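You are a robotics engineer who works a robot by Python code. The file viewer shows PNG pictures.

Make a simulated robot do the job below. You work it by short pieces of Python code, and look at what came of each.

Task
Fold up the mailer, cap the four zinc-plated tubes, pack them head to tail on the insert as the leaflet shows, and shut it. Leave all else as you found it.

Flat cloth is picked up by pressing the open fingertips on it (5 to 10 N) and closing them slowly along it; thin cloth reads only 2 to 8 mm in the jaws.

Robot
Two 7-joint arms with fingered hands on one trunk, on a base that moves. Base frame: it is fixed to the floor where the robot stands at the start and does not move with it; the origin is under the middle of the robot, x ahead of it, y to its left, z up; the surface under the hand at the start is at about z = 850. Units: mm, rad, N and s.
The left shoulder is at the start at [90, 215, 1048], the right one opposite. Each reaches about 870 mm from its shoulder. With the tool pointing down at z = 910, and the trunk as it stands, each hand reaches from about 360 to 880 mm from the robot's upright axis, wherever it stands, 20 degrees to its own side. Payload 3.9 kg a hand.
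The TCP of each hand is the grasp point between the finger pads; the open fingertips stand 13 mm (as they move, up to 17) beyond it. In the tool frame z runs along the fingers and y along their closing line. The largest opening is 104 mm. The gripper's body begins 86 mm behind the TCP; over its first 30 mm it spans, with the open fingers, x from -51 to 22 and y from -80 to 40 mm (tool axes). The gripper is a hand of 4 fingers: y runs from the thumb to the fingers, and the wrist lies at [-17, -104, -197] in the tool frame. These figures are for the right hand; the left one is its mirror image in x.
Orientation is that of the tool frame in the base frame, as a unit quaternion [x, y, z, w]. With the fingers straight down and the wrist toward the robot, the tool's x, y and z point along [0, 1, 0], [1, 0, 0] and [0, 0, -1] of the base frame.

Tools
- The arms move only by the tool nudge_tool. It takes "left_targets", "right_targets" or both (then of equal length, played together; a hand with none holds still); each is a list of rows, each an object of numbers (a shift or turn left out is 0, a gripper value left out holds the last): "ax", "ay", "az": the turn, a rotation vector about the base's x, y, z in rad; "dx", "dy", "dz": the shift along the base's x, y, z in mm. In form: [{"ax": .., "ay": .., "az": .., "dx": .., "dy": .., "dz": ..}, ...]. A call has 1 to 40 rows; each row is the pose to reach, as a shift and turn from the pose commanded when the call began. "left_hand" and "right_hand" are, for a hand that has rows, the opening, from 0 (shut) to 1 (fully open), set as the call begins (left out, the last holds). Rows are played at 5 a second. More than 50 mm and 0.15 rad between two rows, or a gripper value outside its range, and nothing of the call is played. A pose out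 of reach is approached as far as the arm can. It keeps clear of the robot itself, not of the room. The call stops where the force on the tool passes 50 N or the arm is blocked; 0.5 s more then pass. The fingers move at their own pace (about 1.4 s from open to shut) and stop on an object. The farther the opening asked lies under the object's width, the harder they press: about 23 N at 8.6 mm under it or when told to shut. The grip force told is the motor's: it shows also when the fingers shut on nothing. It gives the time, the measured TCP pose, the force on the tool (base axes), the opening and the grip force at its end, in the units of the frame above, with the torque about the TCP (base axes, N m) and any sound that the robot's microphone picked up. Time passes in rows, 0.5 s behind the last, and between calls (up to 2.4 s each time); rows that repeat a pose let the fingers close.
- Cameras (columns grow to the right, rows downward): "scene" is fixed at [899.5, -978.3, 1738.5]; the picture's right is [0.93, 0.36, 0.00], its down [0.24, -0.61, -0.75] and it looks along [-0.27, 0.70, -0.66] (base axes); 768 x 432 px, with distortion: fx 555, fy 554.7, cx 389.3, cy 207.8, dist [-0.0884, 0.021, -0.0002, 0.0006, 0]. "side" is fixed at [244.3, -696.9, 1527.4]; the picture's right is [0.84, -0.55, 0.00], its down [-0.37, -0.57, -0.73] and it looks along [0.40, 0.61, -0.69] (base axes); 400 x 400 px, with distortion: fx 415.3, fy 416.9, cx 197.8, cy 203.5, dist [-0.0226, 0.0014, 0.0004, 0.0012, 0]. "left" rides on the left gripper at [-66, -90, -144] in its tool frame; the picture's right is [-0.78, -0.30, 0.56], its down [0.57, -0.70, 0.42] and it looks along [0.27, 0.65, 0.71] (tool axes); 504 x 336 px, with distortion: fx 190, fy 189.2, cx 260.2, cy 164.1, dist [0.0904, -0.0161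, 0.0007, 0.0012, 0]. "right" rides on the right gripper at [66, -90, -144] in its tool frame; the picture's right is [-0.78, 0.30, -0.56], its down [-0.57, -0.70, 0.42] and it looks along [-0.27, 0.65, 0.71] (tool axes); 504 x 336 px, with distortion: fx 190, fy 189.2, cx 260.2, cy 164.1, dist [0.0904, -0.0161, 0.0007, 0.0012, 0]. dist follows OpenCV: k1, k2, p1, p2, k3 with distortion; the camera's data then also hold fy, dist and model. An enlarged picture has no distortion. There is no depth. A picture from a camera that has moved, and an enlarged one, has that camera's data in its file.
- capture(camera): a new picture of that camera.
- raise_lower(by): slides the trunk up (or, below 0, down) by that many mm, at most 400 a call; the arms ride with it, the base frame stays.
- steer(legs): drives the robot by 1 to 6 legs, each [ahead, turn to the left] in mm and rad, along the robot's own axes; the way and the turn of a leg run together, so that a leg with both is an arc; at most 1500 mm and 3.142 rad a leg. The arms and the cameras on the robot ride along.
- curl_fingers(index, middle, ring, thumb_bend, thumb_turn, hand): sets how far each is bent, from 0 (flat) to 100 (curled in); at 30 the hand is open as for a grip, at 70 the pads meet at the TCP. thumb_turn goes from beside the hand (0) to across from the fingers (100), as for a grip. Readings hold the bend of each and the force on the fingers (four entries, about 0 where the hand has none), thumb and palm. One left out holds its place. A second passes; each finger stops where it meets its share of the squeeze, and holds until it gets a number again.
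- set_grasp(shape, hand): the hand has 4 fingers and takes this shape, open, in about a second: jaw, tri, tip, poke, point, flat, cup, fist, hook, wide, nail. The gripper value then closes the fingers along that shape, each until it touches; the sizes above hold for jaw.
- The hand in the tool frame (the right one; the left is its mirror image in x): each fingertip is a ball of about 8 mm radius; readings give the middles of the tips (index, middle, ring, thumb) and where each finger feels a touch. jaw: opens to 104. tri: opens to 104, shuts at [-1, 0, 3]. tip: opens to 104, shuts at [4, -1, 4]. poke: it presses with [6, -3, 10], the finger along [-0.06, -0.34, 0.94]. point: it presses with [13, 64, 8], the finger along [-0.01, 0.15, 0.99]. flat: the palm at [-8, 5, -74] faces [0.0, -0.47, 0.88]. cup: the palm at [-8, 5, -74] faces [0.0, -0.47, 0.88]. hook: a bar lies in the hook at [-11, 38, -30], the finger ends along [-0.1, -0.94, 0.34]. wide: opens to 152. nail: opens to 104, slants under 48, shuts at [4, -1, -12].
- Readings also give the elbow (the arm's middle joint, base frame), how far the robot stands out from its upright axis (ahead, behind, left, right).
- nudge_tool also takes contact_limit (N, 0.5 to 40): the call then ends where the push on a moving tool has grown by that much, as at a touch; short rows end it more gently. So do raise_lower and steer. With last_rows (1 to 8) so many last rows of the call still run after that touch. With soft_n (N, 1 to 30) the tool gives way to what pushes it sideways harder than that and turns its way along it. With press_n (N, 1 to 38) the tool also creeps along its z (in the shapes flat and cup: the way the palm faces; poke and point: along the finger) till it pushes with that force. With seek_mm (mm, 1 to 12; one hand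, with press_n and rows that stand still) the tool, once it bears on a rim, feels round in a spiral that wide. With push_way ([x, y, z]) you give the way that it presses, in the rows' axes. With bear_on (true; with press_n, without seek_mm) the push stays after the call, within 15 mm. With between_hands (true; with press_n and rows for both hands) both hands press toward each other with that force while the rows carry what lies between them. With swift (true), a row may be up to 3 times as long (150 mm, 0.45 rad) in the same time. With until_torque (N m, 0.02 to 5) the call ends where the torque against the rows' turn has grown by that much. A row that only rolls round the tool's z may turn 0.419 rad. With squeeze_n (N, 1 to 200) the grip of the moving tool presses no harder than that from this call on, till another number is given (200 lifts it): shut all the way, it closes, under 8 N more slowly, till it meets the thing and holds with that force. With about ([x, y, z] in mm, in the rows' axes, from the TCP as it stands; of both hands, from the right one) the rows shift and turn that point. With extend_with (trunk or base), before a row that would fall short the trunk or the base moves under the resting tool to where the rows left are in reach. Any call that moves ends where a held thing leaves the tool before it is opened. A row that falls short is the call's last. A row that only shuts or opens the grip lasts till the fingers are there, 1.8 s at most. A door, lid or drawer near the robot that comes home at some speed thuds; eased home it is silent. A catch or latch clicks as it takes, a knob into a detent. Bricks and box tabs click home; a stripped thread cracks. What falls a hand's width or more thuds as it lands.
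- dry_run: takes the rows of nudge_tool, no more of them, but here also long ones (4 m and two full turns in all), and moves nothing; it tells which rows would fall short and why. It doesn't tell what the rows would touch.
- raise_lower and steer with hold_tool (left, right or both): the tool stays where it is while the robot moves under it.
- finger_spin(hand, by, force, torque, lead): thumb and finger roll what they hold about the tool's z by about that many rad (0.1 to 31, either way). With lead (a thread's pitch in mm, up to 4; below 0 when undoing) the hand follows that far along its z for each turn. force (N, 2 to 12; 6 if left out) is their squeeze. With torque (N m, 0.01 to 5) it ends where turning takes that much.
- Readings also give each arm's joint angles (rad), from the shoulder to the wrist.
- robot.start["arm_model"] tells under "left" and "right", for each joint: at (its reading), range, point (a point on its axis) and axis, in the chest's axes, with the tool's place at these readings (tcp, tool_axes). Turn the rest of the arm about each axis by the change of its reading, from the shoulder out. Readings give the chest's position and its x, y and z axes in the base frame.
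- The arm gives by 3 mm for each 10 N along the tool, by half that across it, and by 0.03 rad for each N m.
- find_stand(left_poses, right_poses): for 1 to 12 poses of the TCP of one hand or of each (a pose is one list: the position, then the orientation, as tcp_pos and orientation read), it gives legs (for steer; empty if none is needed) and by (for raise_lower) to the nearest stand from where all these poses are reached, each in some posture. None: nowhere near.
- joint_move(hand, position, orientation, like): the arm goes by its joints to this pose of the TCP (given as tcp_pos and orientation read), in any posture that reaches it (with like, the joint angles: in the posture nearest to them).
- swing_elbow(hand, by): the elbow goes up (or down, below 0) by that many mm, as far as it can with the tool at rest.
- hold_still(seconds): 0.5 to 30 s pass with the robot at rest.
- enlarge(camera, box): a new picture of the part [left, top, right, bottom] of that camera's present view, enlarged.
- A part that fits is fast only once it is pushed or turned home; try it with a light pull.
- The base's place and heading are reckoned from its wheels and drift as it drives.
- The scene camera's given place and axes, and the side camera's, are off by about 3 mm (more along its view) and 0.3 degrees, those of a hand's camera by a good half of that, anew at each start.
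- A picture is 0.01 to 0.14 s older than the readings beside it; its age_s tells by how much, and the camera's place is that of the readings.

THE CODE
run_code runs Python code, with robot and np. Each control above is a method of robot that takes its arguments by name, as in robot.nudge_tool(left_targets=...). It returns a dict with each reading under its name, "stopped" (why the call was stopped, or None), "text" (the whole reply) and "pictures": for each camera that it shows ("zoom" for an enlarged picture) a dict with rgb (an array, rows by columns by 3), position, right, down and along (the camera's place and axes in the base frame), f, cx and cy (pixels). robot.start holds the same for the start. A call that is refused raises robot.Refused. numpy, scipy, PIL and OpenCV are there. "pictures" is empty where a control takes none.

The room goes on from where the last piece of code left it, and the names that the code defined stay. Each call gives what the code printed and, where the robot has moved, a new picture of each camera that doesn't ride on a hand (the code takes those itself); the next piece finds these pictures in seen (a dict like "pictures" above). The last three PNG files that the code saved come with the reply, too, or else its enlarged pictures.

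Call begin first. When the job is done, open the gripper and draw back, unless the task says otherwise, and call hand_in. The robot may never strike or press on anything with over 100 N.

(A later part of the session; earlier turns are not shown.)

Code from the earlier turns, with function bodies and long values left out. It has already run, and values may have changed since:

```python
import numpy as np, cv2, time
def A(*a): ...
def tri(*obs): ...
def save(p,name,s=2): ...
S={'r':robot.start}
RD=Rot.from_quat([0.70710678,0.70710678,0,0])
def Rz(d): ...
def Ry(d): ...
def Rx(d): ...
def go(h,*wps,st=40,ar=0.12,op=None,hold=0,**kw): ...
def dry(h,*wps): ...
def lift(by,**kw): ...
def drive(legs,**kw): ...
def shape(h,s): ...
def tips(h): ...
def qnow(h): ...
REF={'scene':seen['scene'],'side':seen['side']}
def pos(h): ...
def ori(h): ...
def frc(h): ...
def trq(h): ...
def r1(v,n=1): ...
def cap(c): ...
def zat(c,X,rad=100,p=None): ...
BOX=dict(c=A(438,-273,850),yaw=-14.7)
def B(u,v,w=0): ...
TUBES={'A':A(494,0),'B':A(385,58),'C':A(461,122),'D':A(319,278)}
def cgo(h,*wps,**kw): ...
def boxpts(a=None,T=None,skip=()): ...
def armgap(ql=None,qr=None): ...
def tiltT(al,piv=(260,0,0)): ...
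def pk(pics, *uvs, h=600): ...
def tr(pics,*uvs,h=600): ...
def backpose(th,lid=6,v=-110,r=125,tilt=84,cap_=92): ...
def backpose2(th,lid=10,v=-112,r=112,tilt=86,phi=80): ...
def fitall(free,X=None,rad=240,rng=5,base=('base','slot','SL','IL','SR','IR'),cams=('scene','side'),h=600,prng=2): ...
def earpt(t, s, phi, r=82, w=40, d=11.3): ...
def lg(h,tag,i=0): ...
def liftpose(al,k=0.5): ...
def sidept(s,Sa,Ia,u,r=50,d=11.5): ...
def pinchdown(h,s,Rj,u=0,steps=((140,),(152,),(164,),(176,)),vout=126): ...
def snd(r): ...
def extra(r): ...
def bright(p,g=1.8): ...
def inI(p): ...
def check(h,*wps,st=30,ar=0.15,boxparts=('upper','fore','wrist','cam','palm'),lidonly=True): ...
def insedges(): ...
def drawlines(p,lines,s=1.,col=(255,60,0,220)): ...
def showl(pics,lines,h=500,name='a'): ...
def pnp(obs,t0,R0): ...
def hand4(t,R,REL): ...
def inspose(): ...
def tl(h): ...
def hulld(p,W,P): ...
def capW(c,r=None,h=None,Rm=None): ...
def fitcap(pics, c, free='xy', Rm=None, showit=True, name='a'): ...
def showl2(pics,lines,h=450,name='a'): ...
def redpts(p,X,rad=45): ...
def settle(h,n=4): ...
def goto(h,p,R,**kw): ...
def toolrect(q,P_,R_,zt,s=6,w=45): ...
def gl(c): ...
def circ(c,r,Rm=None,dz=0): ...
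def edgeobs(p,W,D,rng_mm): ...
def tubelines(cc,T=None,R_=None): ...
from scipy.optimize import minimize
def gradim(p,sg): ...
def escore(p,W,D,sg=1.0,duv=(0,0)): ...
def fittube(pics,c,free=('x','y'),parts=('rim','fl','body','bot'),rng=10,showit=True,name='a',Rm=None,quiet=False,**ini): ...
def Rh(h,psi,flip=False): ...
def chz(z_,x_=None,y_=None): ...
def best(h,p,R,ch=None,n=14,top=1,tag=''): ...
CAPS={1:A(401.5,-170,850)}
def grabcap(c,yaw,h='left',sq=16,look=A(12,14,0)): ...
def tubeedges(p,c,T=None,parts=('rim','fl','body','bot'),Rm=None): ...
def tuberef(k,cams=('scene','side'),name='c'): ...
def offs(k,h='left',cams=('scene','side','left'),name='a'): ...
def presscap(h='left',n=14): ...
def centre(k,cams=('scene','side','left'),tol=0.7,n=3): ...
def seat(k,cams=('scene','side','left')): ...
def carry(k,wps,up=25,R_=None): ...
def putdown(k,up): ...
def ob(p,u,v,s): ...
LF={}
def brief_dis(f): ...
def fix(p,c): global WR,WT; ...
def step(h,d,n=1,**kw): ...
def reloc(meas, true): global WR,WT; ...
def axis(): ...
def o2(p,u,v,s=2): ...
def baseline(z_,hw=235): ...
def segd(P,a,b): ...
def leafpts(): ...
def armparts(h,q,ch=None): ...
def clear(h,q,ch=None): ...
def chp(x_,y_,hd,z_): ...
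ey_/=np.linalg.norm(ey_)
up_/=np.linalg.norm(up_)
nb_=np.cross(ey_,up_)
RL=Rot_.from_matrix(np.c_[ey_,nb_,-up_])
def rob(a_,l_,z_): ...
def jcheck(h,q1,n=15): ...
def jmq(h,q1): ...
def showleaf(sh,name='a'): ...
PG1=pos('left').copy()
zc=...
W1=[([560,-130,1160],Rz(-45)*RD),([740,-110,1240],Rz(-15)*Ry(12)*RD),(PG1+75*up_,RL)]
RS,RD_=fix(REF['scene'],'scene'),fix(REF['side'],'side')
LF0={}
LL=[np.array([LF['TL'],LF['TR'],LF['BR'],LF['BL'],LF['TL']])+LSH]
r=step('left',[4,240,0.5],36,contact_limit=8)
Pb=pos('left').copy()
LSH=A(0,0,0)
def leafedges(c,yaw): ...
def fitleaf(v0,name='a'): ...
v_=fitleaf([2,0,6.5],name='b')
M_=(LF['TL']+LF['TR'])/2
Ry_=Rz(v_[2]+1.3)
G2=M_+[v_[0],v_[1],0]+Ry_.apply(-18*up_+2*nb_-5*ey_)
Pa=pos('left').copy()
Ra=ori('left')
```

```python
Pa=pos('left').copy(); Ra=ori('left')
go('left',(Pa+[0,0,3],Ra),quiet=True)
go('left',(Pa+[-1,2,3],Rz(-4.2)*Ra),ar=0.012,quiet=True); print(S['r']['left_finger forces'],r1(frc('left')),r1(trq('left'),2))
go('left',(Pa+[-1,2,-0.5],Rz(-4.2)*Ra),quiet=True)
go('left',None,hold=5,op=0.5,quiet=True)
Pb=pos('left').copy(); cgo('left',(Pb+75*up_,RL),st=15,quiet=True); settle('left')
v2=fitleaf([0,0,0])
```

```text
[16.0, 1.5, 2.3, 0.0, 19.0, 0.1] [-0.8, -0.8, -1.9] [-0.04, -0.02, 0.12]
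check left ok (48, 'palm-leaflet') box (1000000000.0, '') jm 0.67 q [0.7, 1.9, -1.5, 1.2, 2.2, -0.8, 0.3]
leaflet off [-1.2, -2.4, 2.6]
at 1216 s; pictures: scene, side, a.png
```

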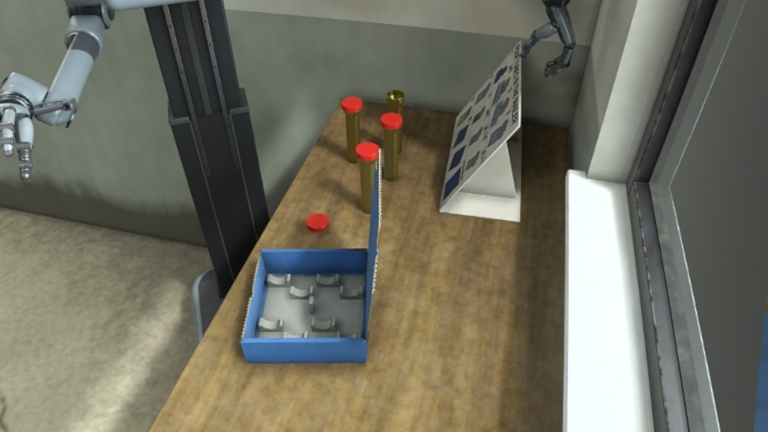

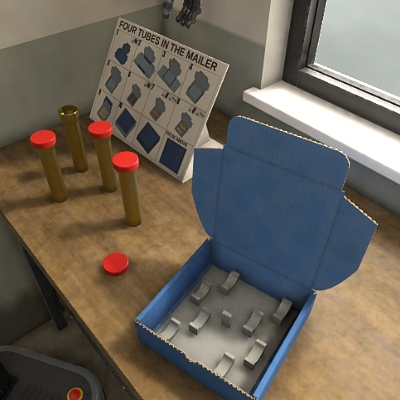

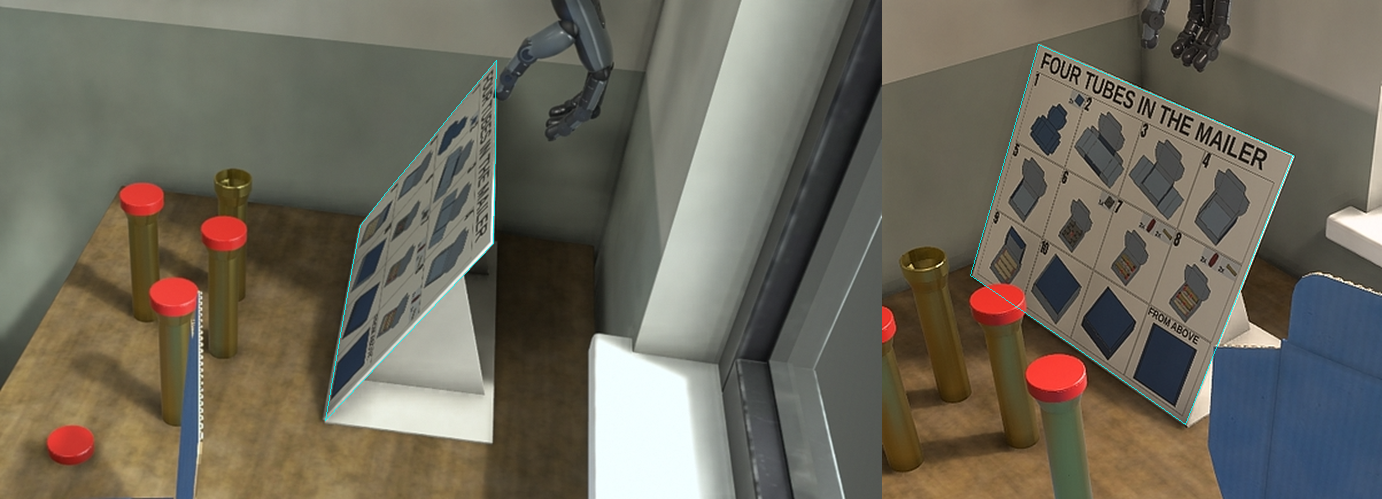

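```python
for k in LF: LF[k]=Rz(v2[2]).apply(LF[k]-M_)+M_+[v2[0],v2[1],0]
W1=[([790,20,1280],Rz(-15)*Ry(10)*RD),([730,-220,1380],Rz(-50)*Ry(-20)*RD),(rob(560,330,1400),Rz(axis()[1]-10)*Ry(-45)*RD)]
dry('left',*W1); go('left',*W1,st=35,quiet=True); print(S['r']['stopped'],r1(qnow('left'),1),r1(pos('left')),S['r']['stands out'])
RB=lambda pitch=0: Rz(BOX['yaw'])*Ry(-pitch)*RD
for (x_,y_,hd) in ((-30,-341,0),(-30,-410,0),(-25,-410,12)):
    c_=chp(x_,y_,hd,1330)
    best('left',B(-73,-10,35),RB(-25),c_,tag=f'{y_} {hd} row1',n=10)
    best('left',B(72,10,50),RB(20),c_,tag=f'{y_} {hd} row4',n=10)
    best('left',[486,114,1035],Rz(20)*RD,c_,tag=f'{y_} {hd} capD',n=10)
```

```text
every row is in reach
left fingertips at the last pose, as now bent (base frame): [[644.0, -297.0, 1421.0], [662.0, -288.0, 1422.0], [680.0, -276.0, 1424.0], [629.0, -250.0, 1374.0]]
None [2.2, 2.2, -2.6, 2.1, -1.0, -0.2, 2.5] [604.5, -339.8, 1398.6] [602.0, 235.0, 560.0, 371.0]
-341 0 row1 left m 0.53 (54, 'palm-table') q [1.0, 0.2, -1.5, 1.5, 0.7, -1.5, 1.9] elbow [290.0, -139.0, 1166.0]
-341 0 row4 left m 0.53 (91, 'palm-table') q [1.3, 0.1, -2.0, 1.4, 0.4, -1.4, 2.4] elbow [329.0, -173.0, 1248.0]
-341 0 capD left m 0.38 (44, 'palm-tubeD') q [1.5, 1.8, -2.2, 2.1, 0.6, -0.6, 1.5] elbow [91.0, 157.0, 1417.0]
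-410 0 row1 left m 0.61 (54, 'palm-table') q [1.5, 0.4, -2.0, 1.8, 1.1, -1.0, 2.2] elbow [348.0, -188.0, 1308.0]
-410 0 row4 left m 0.48 (91, 'palm-table') q [1.3, 0.3, -2.1, 1.6, 0.3, -1.4, 2.4] elbow [339.0, -185.0, 1265.0]
-410 0 capD left m 0.58 (44, 'palm-tubeD') q [1.3, 1.9, -2.0, 1.9, 0.8, -0.4, 1.3] elbow [81.0, 90.0, 1413.0]
-410 12 row1 left m 0.45 (54, 'palm-table') q [1.7, 0.1, -2.0, 1.6, 1.3, -0.9, 2.1] elbow [306.0, -218.0, 1340.0]
-410 12 row4 left m 0.5 (91, 'palm-table') q [1.4, 0.1, -2.1, 1.4, 0.3, -1.4, 2.3] elbow [292.0, -180.0, 1250.0]
-410 12 capD left m 0.39 (44, 'palm-tubeD') q [1.4, 1.5, -1.8, 1.5, -1.6, 0.5, -2.6] elbow [81.0, 102.0, 1394.0]
at 1221 s; pictures: scene, side
```

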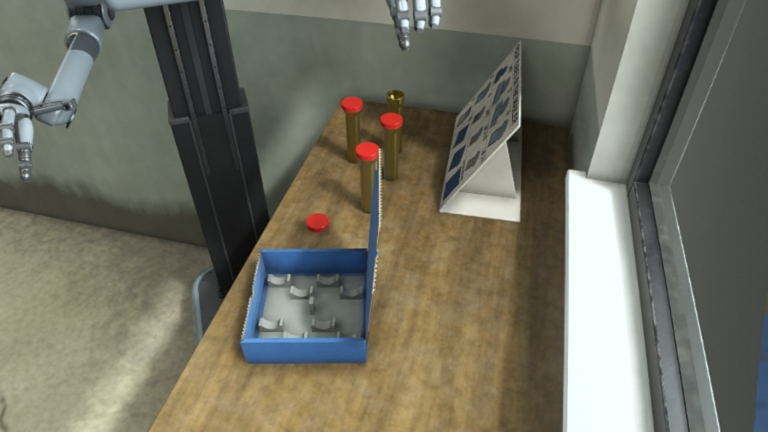

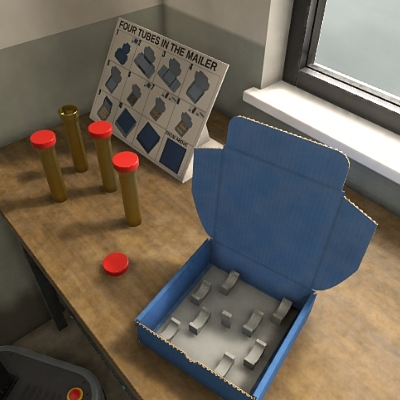

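```python
lift(-85)
a_,hd=axis(); d_=A(-30,-410)-a_; th=np.degrees(np.arctan2(d_[1],d_[0]))
r=drive([[0,np.radians(th-hd)],[float(np.linalg.norm(d_)),0]]); print(axis())
if r['stopped'] is None: r=drive([[0,np.radians(-axis()[1])]]); print(axis())
print(r1(qnow('left'),1))
W1=[([470,-80,1200],Rz(-10)*Ry(-20)*RD),([430,-170,1090],Rz(-15)*RD)]
check('left',*W1); dry('left',*W1)
```

```text
t 1222.6 stopped: None
  left p [604.2, -340.7, 1314.0] y [0.26, -0.66, 0.7] z [0.26, -0.65, -0.71] F [0.2, -0.2, 0.6] op 51.3 g 0.0 ff [0.1, 0.0, 0.0, 0.0, 0.0, 0.0]
  right p [3.0, -557.9, 1136.0] y [0.27, -0.41, 0.87] z [0.47, -0.73, -0.49] F [0.2, 0.2, -0.8] op 72.2 g 0.0 ff [0.0, 0.0, 0.0, 0.1, 0.1, 0.0]
   stops so far : 1
[35.2, -37.9, 1403.6]
t 1227.0 stopped: None
  left p [228.8, -1002.2, 1313.9] y [-0.22, -0.67, 0.71] z [-0.22, -0.67, -0.71] F [-0.8, 0.2, 0.9] op 51.3 g 0.1 ff [0.0, 0.0, 0.1, 0.0, 0.0, 0.0]
  right p [-372.5, -788.2, 1135.2] y [-0.05, -0.49, 0.87] z [-0.1, -0.86, -0.49] F [0.2, -0.6, 0.6] op 72.2 g 0.1 ff [0.0, 0.0, 0.0, 0.0, 0.0, 0.0]
   stops so far : 1
[32.9, -411.9, -1.586]
(array([ -14.9, -404. ]), np.float64(-98.07267308511118))
t 1231.4 stopped: None
  left p [544.6, -81.0, 1313.0] y [0.7, -0.12, 0.7] z [0.69, -0.12, -0.71] F [-0.8, 0.4, -0.1] op 51.3 g 0.1 ff [0.0, 0.0, 0.0, 0.1, 0.1, 0.0]
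  right p [414.0, -706.6, 1134.3] y [0.5, 0.01, 0.87] z [0.87, 0.02, -0.5] F [0.2, 0.2, 0.3] op 72.2 g 0.1 ff [0.1, 0.0, 0.0, 0.0, 0.0, 0.0]
   stops so far : 1
[31.3, -415.2, 0.122]
(array([ -16.9, -407.1]), np.float64(-0.21148167676656748))
[2.2, 2.2, -2.5, 2.1, -1.0, -0.2, 2.5]
check left ok (100, 'palm-tubeC') box (114, 'palm-DL') jm 0.06 q [1.3, 1.7, -2.0, 2.4, 0.3, -0.6, 1.5]
every row is in reach
left fingertips at the last pose, as now bent (base frame): [[476.0, -139.0, 1087.0], [480.0, -119.0, 1087.0], [483.0, -98.0, 1090.0], [410.0, -120.0, 1088.0]]
at 1231 s; pictures: scene, side
```

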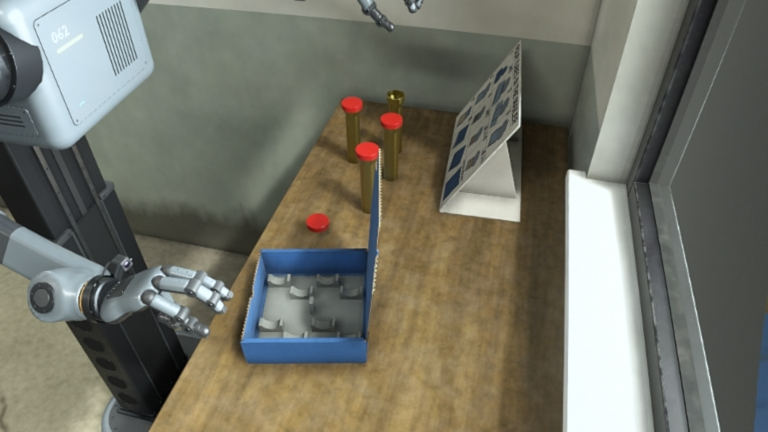

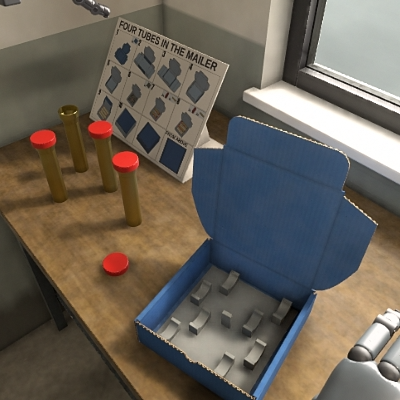

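```python
ZT=1012.9
TRUE={}
for k in 'ABC':
    c_=np.r_[TUBES[k],ZT]; x_=fitcap([zat('scene',c_+[0,0,7],45),zat('side',c_+[0,0,7],45)],c_,'xyz',showit=False); TRUE[k]=x_[:3].copy()
x_=fitcap([zat('scene',CAPS[4]+[0,0,7],45),zat('side',CAPS[4]+[0,0,7],45)],CAPS[4],'xyz',showit=False); TRUE['cap']=x_[:3].copy()
go('left',([470,-80,1200],Rz(-10)*Ry(-20)*RD),([450,-60,1130],Rz(-10)*RD),st=30,quiet=True); shape('left','tri'); settle('left')
pl_=cap('left'); showl2([pl_],[circ(TRUE[k],26,None,14.3) for k in TRUE]+tubelines(np.r_[TUBES['D'],850]),h=700)
```

```text
cap [503.2, 2.4, 1011.3, 26.0, 14.3, 0.0, 0.0] inl 0.93
cap [390.7, 52.6, 1011.1, 26.0, 14.3, 0.0, 0.0] inl 1.0
cap [479.9, -130.7, 1011.9, 26.0, 14.3, 0.0, 0.0] inl 0.79
cap [377.6, -212.7, 847.7, 26.0, 14.3, 0.0, 0.0] inl 0.98
tri [[-12.0, 55.0, 3.8], [11.5, 58.6, 3.5], [30.8, -7.3, -51.1], [-0.6, -60.3, 1.2]] [33.0, 31.0, 93.0, 36.0, 97.0]
at 1236 s; pictures: scene, side, a.png
```

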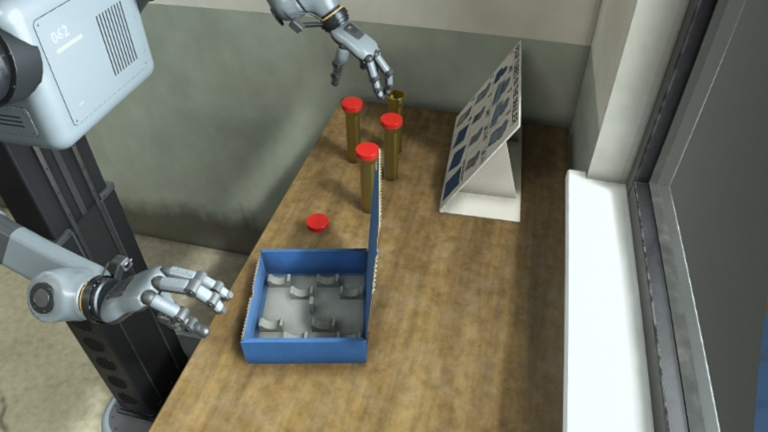

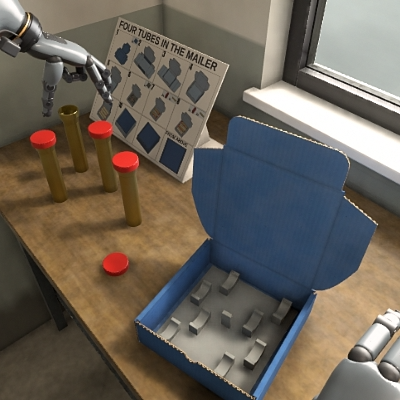

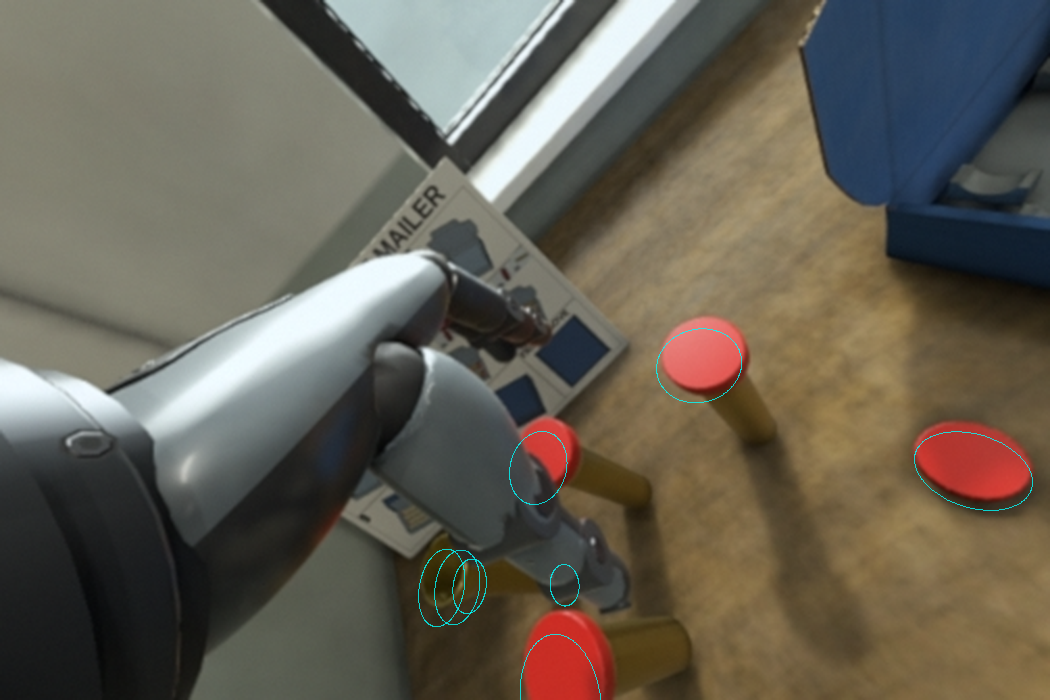

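```python
for k in TRUE:
    c_=TRUE[k].copy(); c_[2]=850 if k=='cap' else ZT
    TRUE[k]=fitcap([zat('scene',c_+[0,0,7],45),zat('side',c_+[0,0,7],45)],c_,'xy',showit=False)[:3]
go('left',([470,-10,1130],Rz(0)*RD),quiet=True); settle('left')
ms=[];ts=[]
for k in ('B','C','A','cap'):
    try:
        x_=fitcap([zat('left',TRUE[k]+[6,-3,7],50)],TRUE[k]+[6,-3,0],'xy',showit=False); ms.append(x_[:3]); ts.append(TRUE[k]); print(k,r1(x_[:2]-TRUE[k][:2]))
    except Exception as e: print(k,e)
save(cap('left'),'a',1.5)
```

```text
cap [502.8, 0.5, 1012.9, 26.0, 14.3, 0.0, 0.0] inl 0.47
cap [390.4, 50.0, 1012.9, 26.0, 14.3, 0.0, 0.0] inl 0.43
cap [479.5, -131.6, 1012.9, 26.0, 14.3, 0.0, 0.0] inl 0.63
cap [377.4, -214.5, 850.0, 26.0, 14.3, 0.0, 0.0] inl 0.34
cap [397.1, 46.0, 1012.9, 26.0, 14.3, 0.0, 0.0] inl 0.7
B [6.7, -4.0]
cap [484.1, -137.8, 1012.9, 26.0, 14.3, 0.0, 0.0] inl 0.55
C [4.6, -6.2]
cap [508.8, -5.3, 1012.9, 26.0, 14.3, 0.0, 0.0] inl 0.96
A [5.9, -5.8]
cap [380.1, -217.8, 850.0, 26.0, 14.3, 0.0, 0.0] inl 0.79
cap [2.7, -3.3]
at 1243 s; pictures: scene, side, a.png
```

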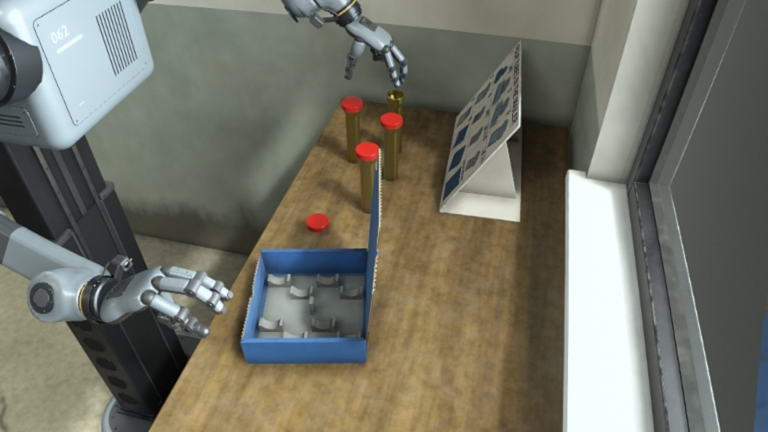

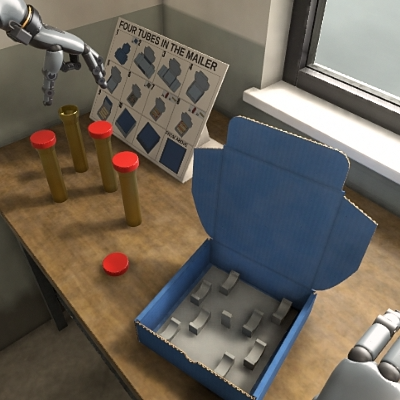

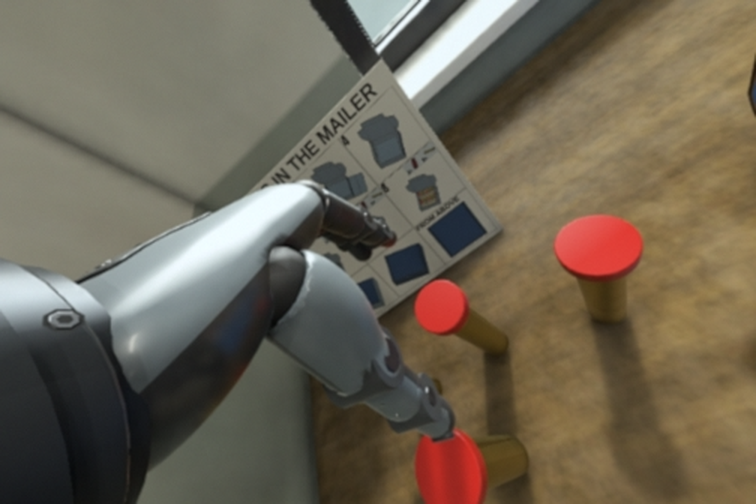

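```python
reloc(ms,ts); print(axis())
for k in 'ABC': TUBES[k]=TRUE[k][:2].copy()
tuberef('D')
Rk=Rz(0)*RD
W1=[([420,-200,1090],Rk),([390,-210,980],Rk)]
dry('left',*W1,([377,-214,860],Rk)); cgo('left',*W1,op=0.72,st=30,quiet=True)
zc=grabcap(TRUE['cap'],0,look=A(10,8,0))
Rk=Rz(15)*RD
cgo('left',([390,-210,1000],Rz(0)*RD),([420,-190,1085],Rz(0)*RD),([486,114,1085],Rk),st=30,quiet=True)
goto('left',[486,114,1024+zc+11],Rk)
d=offs('D')
```

```text
reloc turn 0.9 shift at mean [-5.0, 4.8] res [[-0.2, 0.1], [0.5, -0.8], [-0.2, 0.1], [-0.1, 0.6]]
(array([ -16.6, -409.4]), np.float64(0.5721255646473931))
tube {'x': 487.9, 'y': 114.6} score 0.53
tube {'x': 485.9, 'y': 115.0} score 0.69
every row is in reach
left fingertips at the last pose, as now bent (base frame): [[459.0, -185.0, 855.0], [460.0, -162.0, 854.0], [391.0, -151.0, 912.0], [342.0, -186.0, 857.0]]
check left IK FAIL (33, 'palm-tubeC') box (100, 'palm-DL') jm 0.05 q [1.4, 1.2, -2.5, 2.3, -0.1, -0.9, 2.3]
Traceback (most recent call last):
  File "code185", line 6, in <module>
    dry('left',*W1,([377,-214,860],Rk)); cgo('left',*W1,op=0.72,st=30,quiet=True)
                                         ~~~^^^^^^^^^^^^^^^^^^^^^^^^^^^^^^^^^^^^^
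  File "code42", line 3, in cgo
    if not check(h,*wps): raise RuntimeError('check failed')
                          ^^^^^^^^^^^^^^^^^^^^^^^^^^^^^^^^^^
RuntimeError: check failed
at 1247 s; pictures: scene, side, c.png
```

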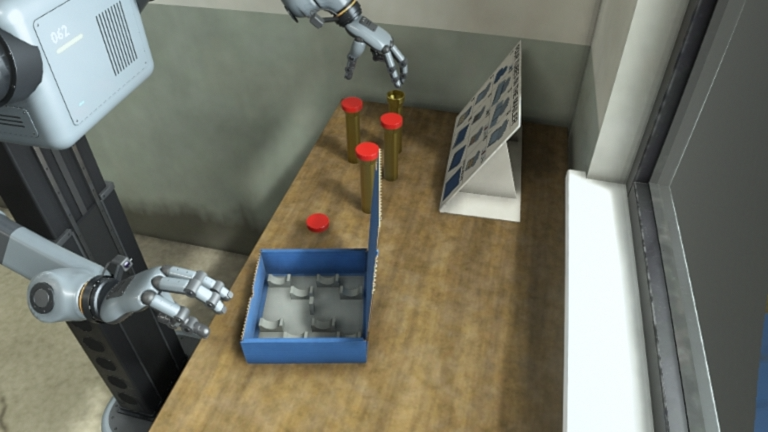

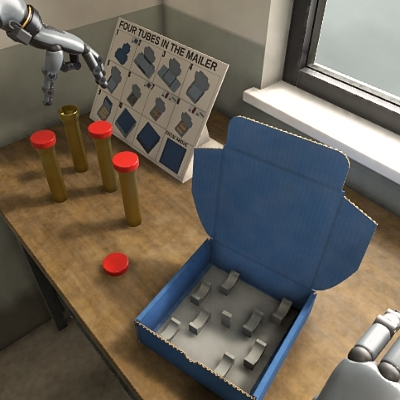

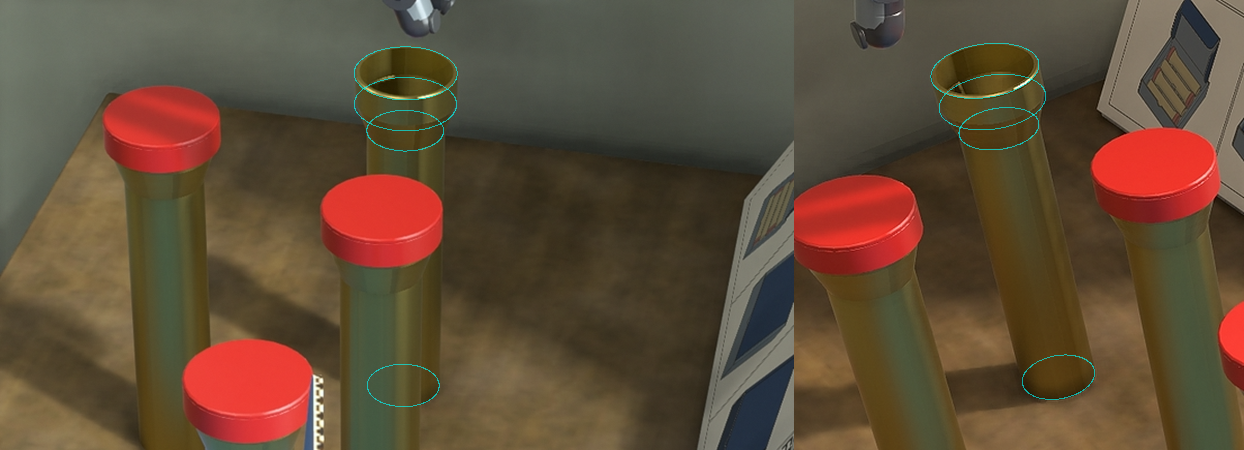

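```python
lift(55)
Rk=Rz(-20)*RD
W1=[([440,-200,1090],Rk),([385,-212,1040],Rk),([385,-210,960],Rk)]
dry('left',*W1,([377,-214,860],Rk)); cgo('left',*W1,op=0.72,st=30,quiet=True)
zc=grabcap(TRUE['cap'],-20,look=A(10,8,0))
cgo('left',([385,-212,1030],Rk),([440,-200,1085],Rk),([486,114,1085],Rz(15)*RD),st=30,quiet=True)
Rk=Rz(15)*RD
goto('left',[486,114,1024+zc+11],Rk)
d=offs('D')
```

```text
t 1250.3 stopped: None
  left p [463.8, -5.8, 1185.3] y [1.0, 0.01, -0.0] z [-0.0, -0.0, -1.0] F [0.6, -0.6, -0.1] op 94.7 g 0.1 ff [0.1, 0.0, 0.0, 0.1, 0.0, 0.0]
  right p [419.8, -702.2, 1189.2] y [0.5, 0.02, 0.87] z [0.87, 0.03, -0.5] F [-0.5, 0.3, 0.3] op 72.2 g 0.0 ff [0.1, 0.0, 0.0, 0.0, 0.0, 0.0]
   stops so far : 1
[31.8, -412.7, 1459.3]
every row is in reach
left fingertips at the last pose, as now bent (base frame): [[454.0, -203.0, 858.0], [462.0, -181.0, 857.0], [402.0, -147.0, 915.0], [343.0, -164.0, 860.0]]
check left ok (36, 'palm-tubeC') box (86, 'palm-DL') jm 0.19 q [0.5, 1.3, -1.6, 2.0, -0.3, -0.6, 1.6]
check left ok (34, 'palm-tubeC') box (99, 'palm-DL') jm 0.61 q [0.5, 1.1, -1.6, 1.8, -0.4, -0.5, 1.7]
cap [378.9, -214.8, 850.0, 26.0, 14.3, 0.0, 0.0] inl 0.77
check left ok (38, 'palm-tubeC') box (106, 'palm-DL') jm 0.81 q [0.4, 1.0, -1.5, 1.6, -0.5, -0.5, 1.8]
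goto left [377.9, -215.9, 885.4] err [-1.0, -1.0, 0.4] [0.1, -0.1, 0.0] 
down [1.2, 0.1, 13.7] [859.1, 859.2, 917.3, 860.9] True
grip [1.0, 1.1, 14.2] 43.2 [8.0, 7.5, 0.0, 0.1, 15.4, 0.0] [[-8.5, 25.0, 4.6], [8.4, 23.0, 2.9], None, [0.6, -27.5, 2.4]]
held 42.9 [8.5, 7.3, 0.0, 0.0, 14.8, 0.0] [[-7.9, 24.9, 3.3], [9.8, 21.7, 3.0], None, [-1.8, -26.5, 2.1]] dz 14.2
check left ok (40, 'palm-tubeC') box (84, 'palm-DL') jm 0.24 q [0.8, 1.7, -1.6, 1.8, 0.4, -0.3, 1.5]
goto left [487.5, 112.6, 1047.1] err [1.5, -1.4, -2.1] [0.0, -0.2, -0.3] 
cap [489.5, 110.6, 1032.9, 26.0, 14.3, 0.0, 0.0] inl 0.51
   scene tube [487.9, 114.6] cap-tube [1.6, -3.9] across -0.67 along -4.18 n [-0.98, -0.22]
cap [489.2, 110.8, 1032.9, 26.0, 14.3, 0.0, 0.0] inl 0.48
   side tube [485.9, 115.0] cap-tube [3.4, -4.2] across -4.69 along -2.61 n [-0.93, 0.38]
cap [490.5, 108.0, 1032.9, 26.0, 14.3, 0.0, 0.0] inl 0.5
   left tube [486.4, 115.2] cap-tube [4.1, -7.2] across -7.82 along -2.81 n [-0.76, 0.65]
offset cap-tube [2.33, -8.54] res [0.27, -0.69, 0.5]
at 1271 s; pictures: scene, side, a.png
```

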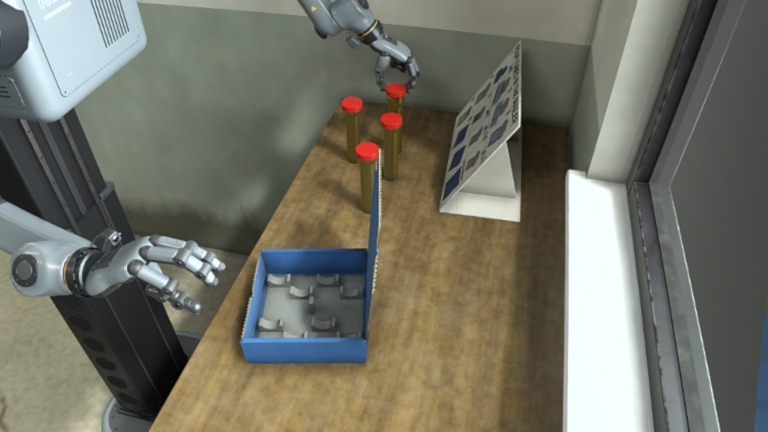

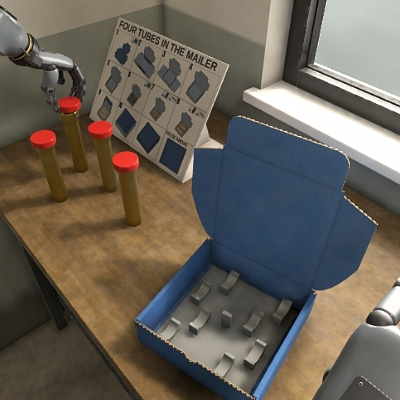

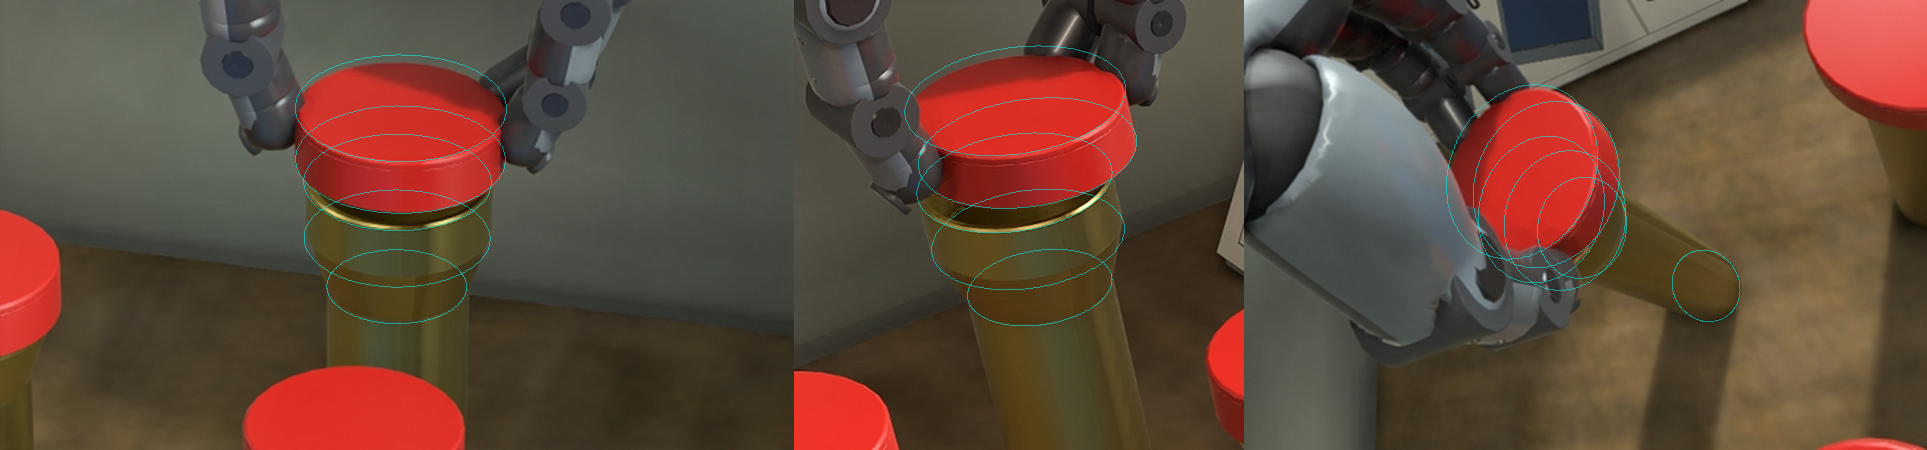

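```python
def captilt(name='b'):
    cb=pos('left')+ori('left').apply([0,0,zc])
    PP_=[zat(cm,cb+[0,0,7],40) for cm in ('scene','side')]
    for p_ in PP_: fitcap([p_],cb,'xyab',showit=False)
    return fitcap(PP_,cb,'xyzab',name=name)
xx=captilt()
Rfix=(Rx(xx[5])*Ry(xx[6])).inv()
go('left',(pos('left')+[-2,6,2],Rfix*ori('left')),quiet=True); settle('left')
xx=captilt('c'); d=offs('D')
```

```text
cap [489.6, 109.0, 1032.9, 26.0, 14.3, -2.7, 0.9] inl 0.87
cap [488.3, 109.2, 1032.9, 26.0, 14.3, -2.4, 1.4] inl 0.8
cap [489.2, 111.0, 1031.8, 26.0, 14.3, -2.5, 1.0] inl 0.84
cap [488.2, 113.6, 1034.0, 26.0, 14.3, -0.5, -0.2] inl 0.86
cap [486.7, 113.8, 1034.0, 26.0, 14.3, -0.2, 0.3] inl 0.8
cap [487.7, 115.8, 1032.8, 26.0, 14.3, -0.3, -0.1] inl 0.84
cap [487.9, 113.8, 1034.0, 26.0, 14.3, 0.0, 0.0] inl 0.84
   scene tube [487.9, 114.6] cap-tube [0.0, -0.8] across 0.15 along -0.78 n [-0.98, -0.22]
cap [486.9, 114.0, 1034.0, 26.0, 14.3, 0.0, 0.0] inl 0.76
   side tube [485.9, 115.0] cap-tube [1.0, -1.0] across -1.36 along -0.57 n [-0.93, 0.37]
cap [486.6, 113.8, 1034.0, 26.0, 14.3, 0.0, 0.0] inl 0.44
   left tube [485.2, 116.2] cap-tube [1.4, -2.4] across -2.61 along -0.98 n [-0.77, 0.64]
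offset cap-tube [0.47, -3.21] res [0.11, -0.28, 0.2]
at 1272 s; pictures: scene, side, b.png, c.png, a.png
```

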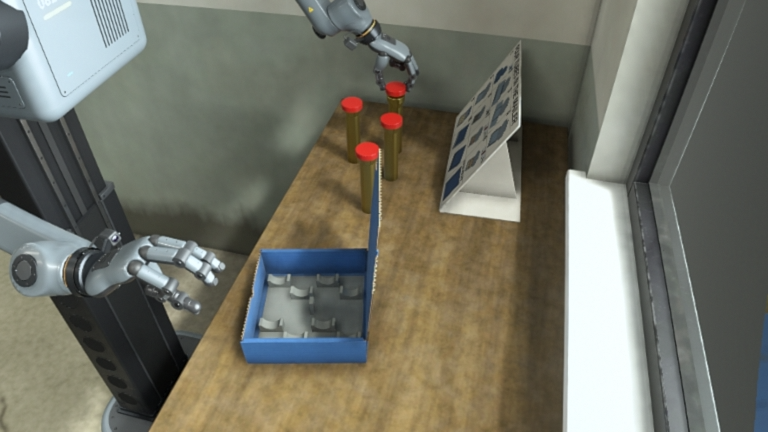

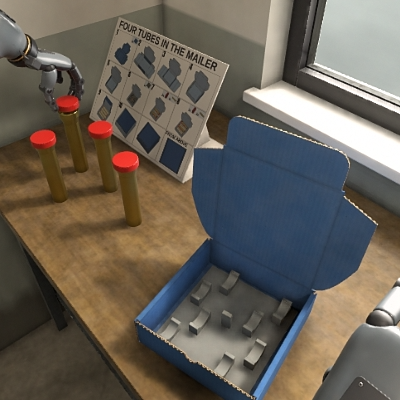

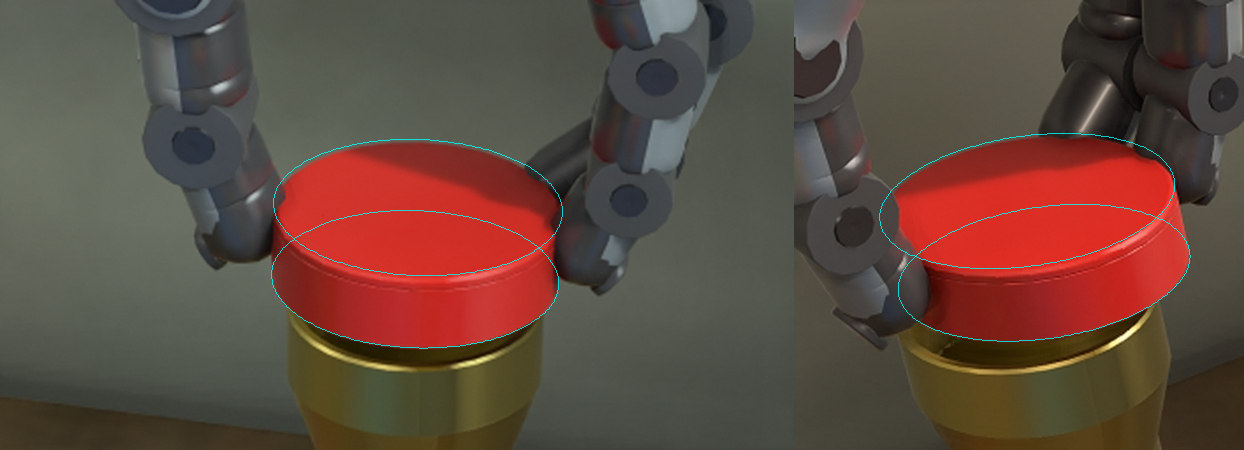

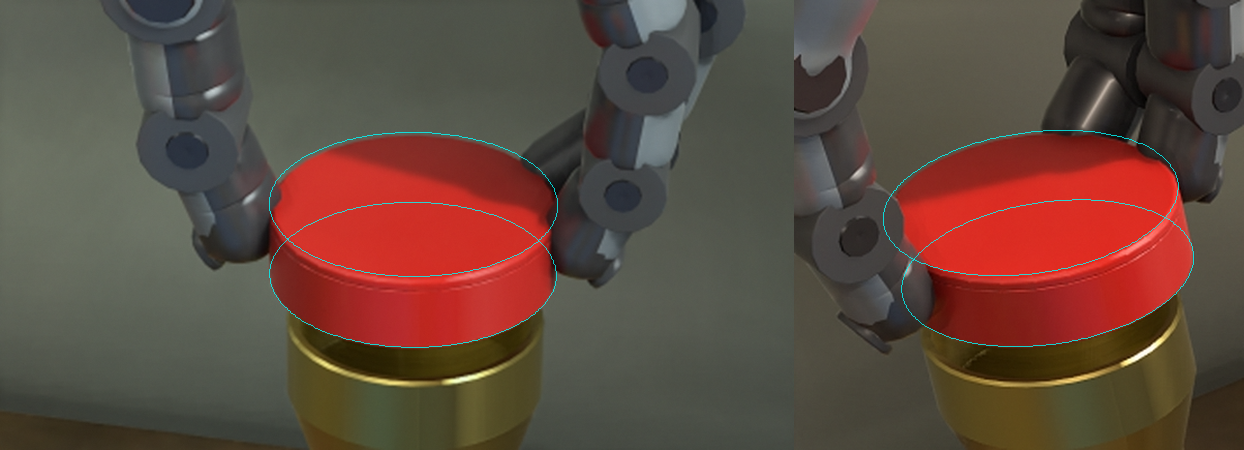

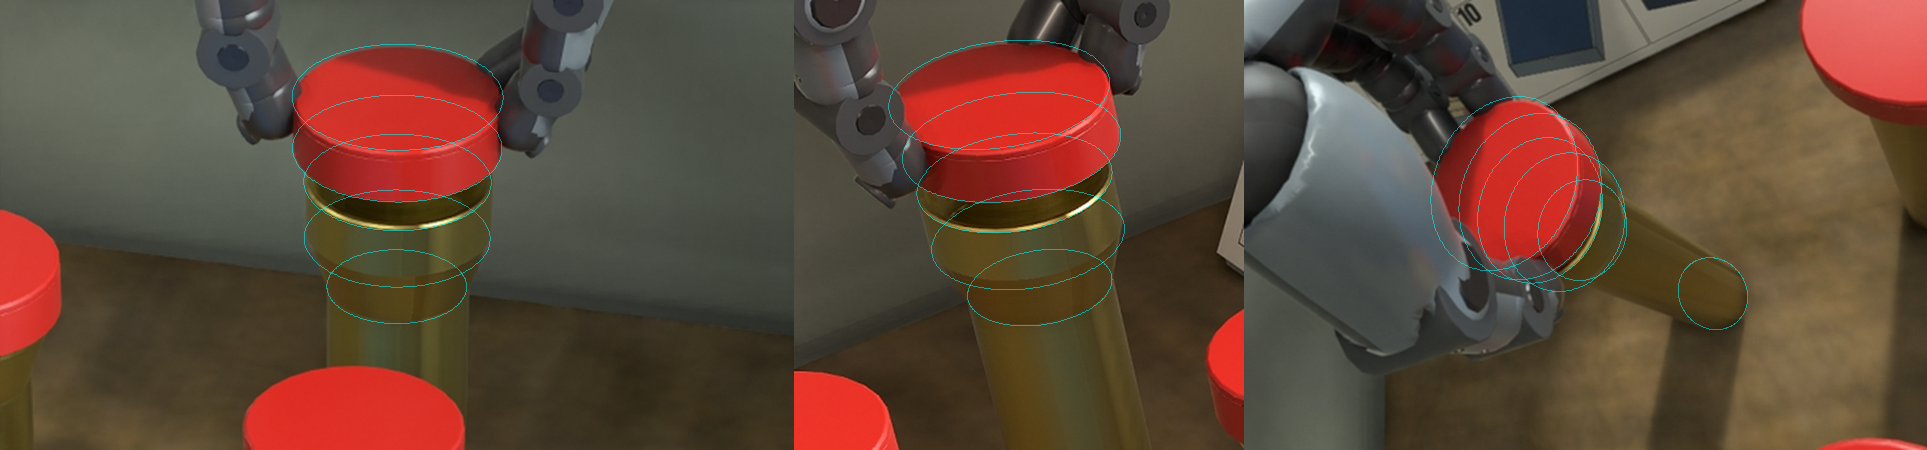

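```python
step('left',[-0.4,2.6,-2],2); settle('left')
d=centre('D')
if np.linalg.norm(d)<1.3: seat('D')
```

```text
cap [487.3, 117.5, 1031.4, 26.0, 14.3, 0.0, 0.0] inl 0.87
   scene tube [487.9, 114.6] cap-tube [-0.5, 3.0] across -0.12 along 3.01 n [-0.98, -0.22]
cap [486.5, 117.7, 1031.4, 26.0, 14.3, 0.0, 0.0] inl 0.78
   side tube [485.9, 115.0] cap-tube [0.6, 2.6] across 0.39 along 2.69 n [-0.93, 0.37]
cap [486.4, 117.9, 1031.4, 26.0, 14.3, 0.0, 0.0] inl 0.47
   left tube [484.8, 117.4] cap-tube [1.7, 0.5] across -0.97 along 1.42 n [-0.77, 0.63]
offset cap-tube [0.02, -0.73] res [0.26, -0.68, 0.49]
cap [487.3, 117.6, 1031.4, 26.0, 14.3, 0.0, 0.0] inl 0.87
   scene tube [487.9, 114.6] cap-tube [-0.6, 3.1] across -0.12 along 3.1 n [-0.98, -0.22]
cap [486.6, 117.8, 1031.4, 26.0, 14.3, 0.0, 0.0] inl 0.78
   side tube [485.9, 115.0] cap-tube [0.7, 2.8] across 0.39 along 2.81 n [-0.93, 0.37]
cap [486.3, 117.9, 1031.4, 26.0, 14.3, 0.0, 0.0] inl 0.48
   left tube [484.6, 117.4] cap-tube [1.7, 0.5] across -1.01 along 1.46 n [-0.77, 0.63]
offset cap-tube [0.02, -0.78] res [0.27, -0.7, 0.51]
cap [487.4, 117.8, 1033.2, 26.0, 14.3, 0.0, 0.0] inl 0.85
   scene tube [487.9, 114.6] cap-tube [-0.4, 3.2] across -0.27 along 3.24 n [-0.98, -0.22]
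cap [486.0, 118.0, 1033.2, 26.0, 14.3, 0.0, 0.0] inl 0.76
   side tube [485.9, 115.0] cap-tube [0.1, 2.9] across 0.97 along 2.77 n [-0.93, 0.37]
cap [486.5, 117.3, 1033.2, 26.0, 14.3, 0.0, 0.0] inl 0.49
   left tube [486.1, 116.0] cap-tube [0.4, 1.3] across 0.5 along 1.25 n [-0.77, 0.63]
offset cap-tube [-0.14, 1.11] res [0.16, -0.43, 0.31]
cap [487.3, 118.7, 1032.7, 26.0, 14.3, 0.0, 0.0] inl 0.89
   scene tube [487.9, 114.6] cap-tube [-0.6, 4.1] across -0.36 along 4.14 n [-0.98, -0.22]
cap [487.0, 118.9, 1032.7, 26.0, 14.3, 0.0, 0.0] inl 0.77
   side tube [485.9, 115.0] cap-tube [1.1, 3.8] across 0.39 along 3.98 n [-0.93, 0.37]
cap [486.7, 117.2, 1032.7, 26.0, 14.3, 0.0, 0.0] inl 0.51
   left tube [485.3, 115.8] cap-tube [1.4, 1.3] across -0.24 along 1.94 n [-0.77, 0.64]
offset cap-tube [0.14, 0.27] res [0.16, -0.42, 0.3]
True [486.4, 121.3, 1036.4] [0.5, 0.0, 0.8] None
NOT SEATED
cap [487.9, 118.8, 1022.2, 26.0, 14.3, 0.0, 0.0] inl 0.53
   scene tube [487.9, 114.6] cap-tube [0.1, 4.3] across -1.0 along 4.14 n [-0.98, -0.22]
cap [487.4, 118.6, 1022.2, 26.0, 14.3, 0.0, 0.0] inl 0.47
   side tube [485.9, 115.0] cap-tube [1.5, 3.5] across -0.05 along 3.83 n [-0.93, 0.37]
cap [488.0, 118.1, 1022.2, 26.0, 14.3, 0.0, 0.0] inl 0.49
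   left tube [486.5, 116.7] cap-tube [1.5, 1.4] across -0.27 along 2.06 n [-0.77, 0.64]
offset cap-tube [0.72, 0.8] res [0.12, -0.32, 0.23]
at 1280 s; pictures: scene, side, a.png, b.png
```

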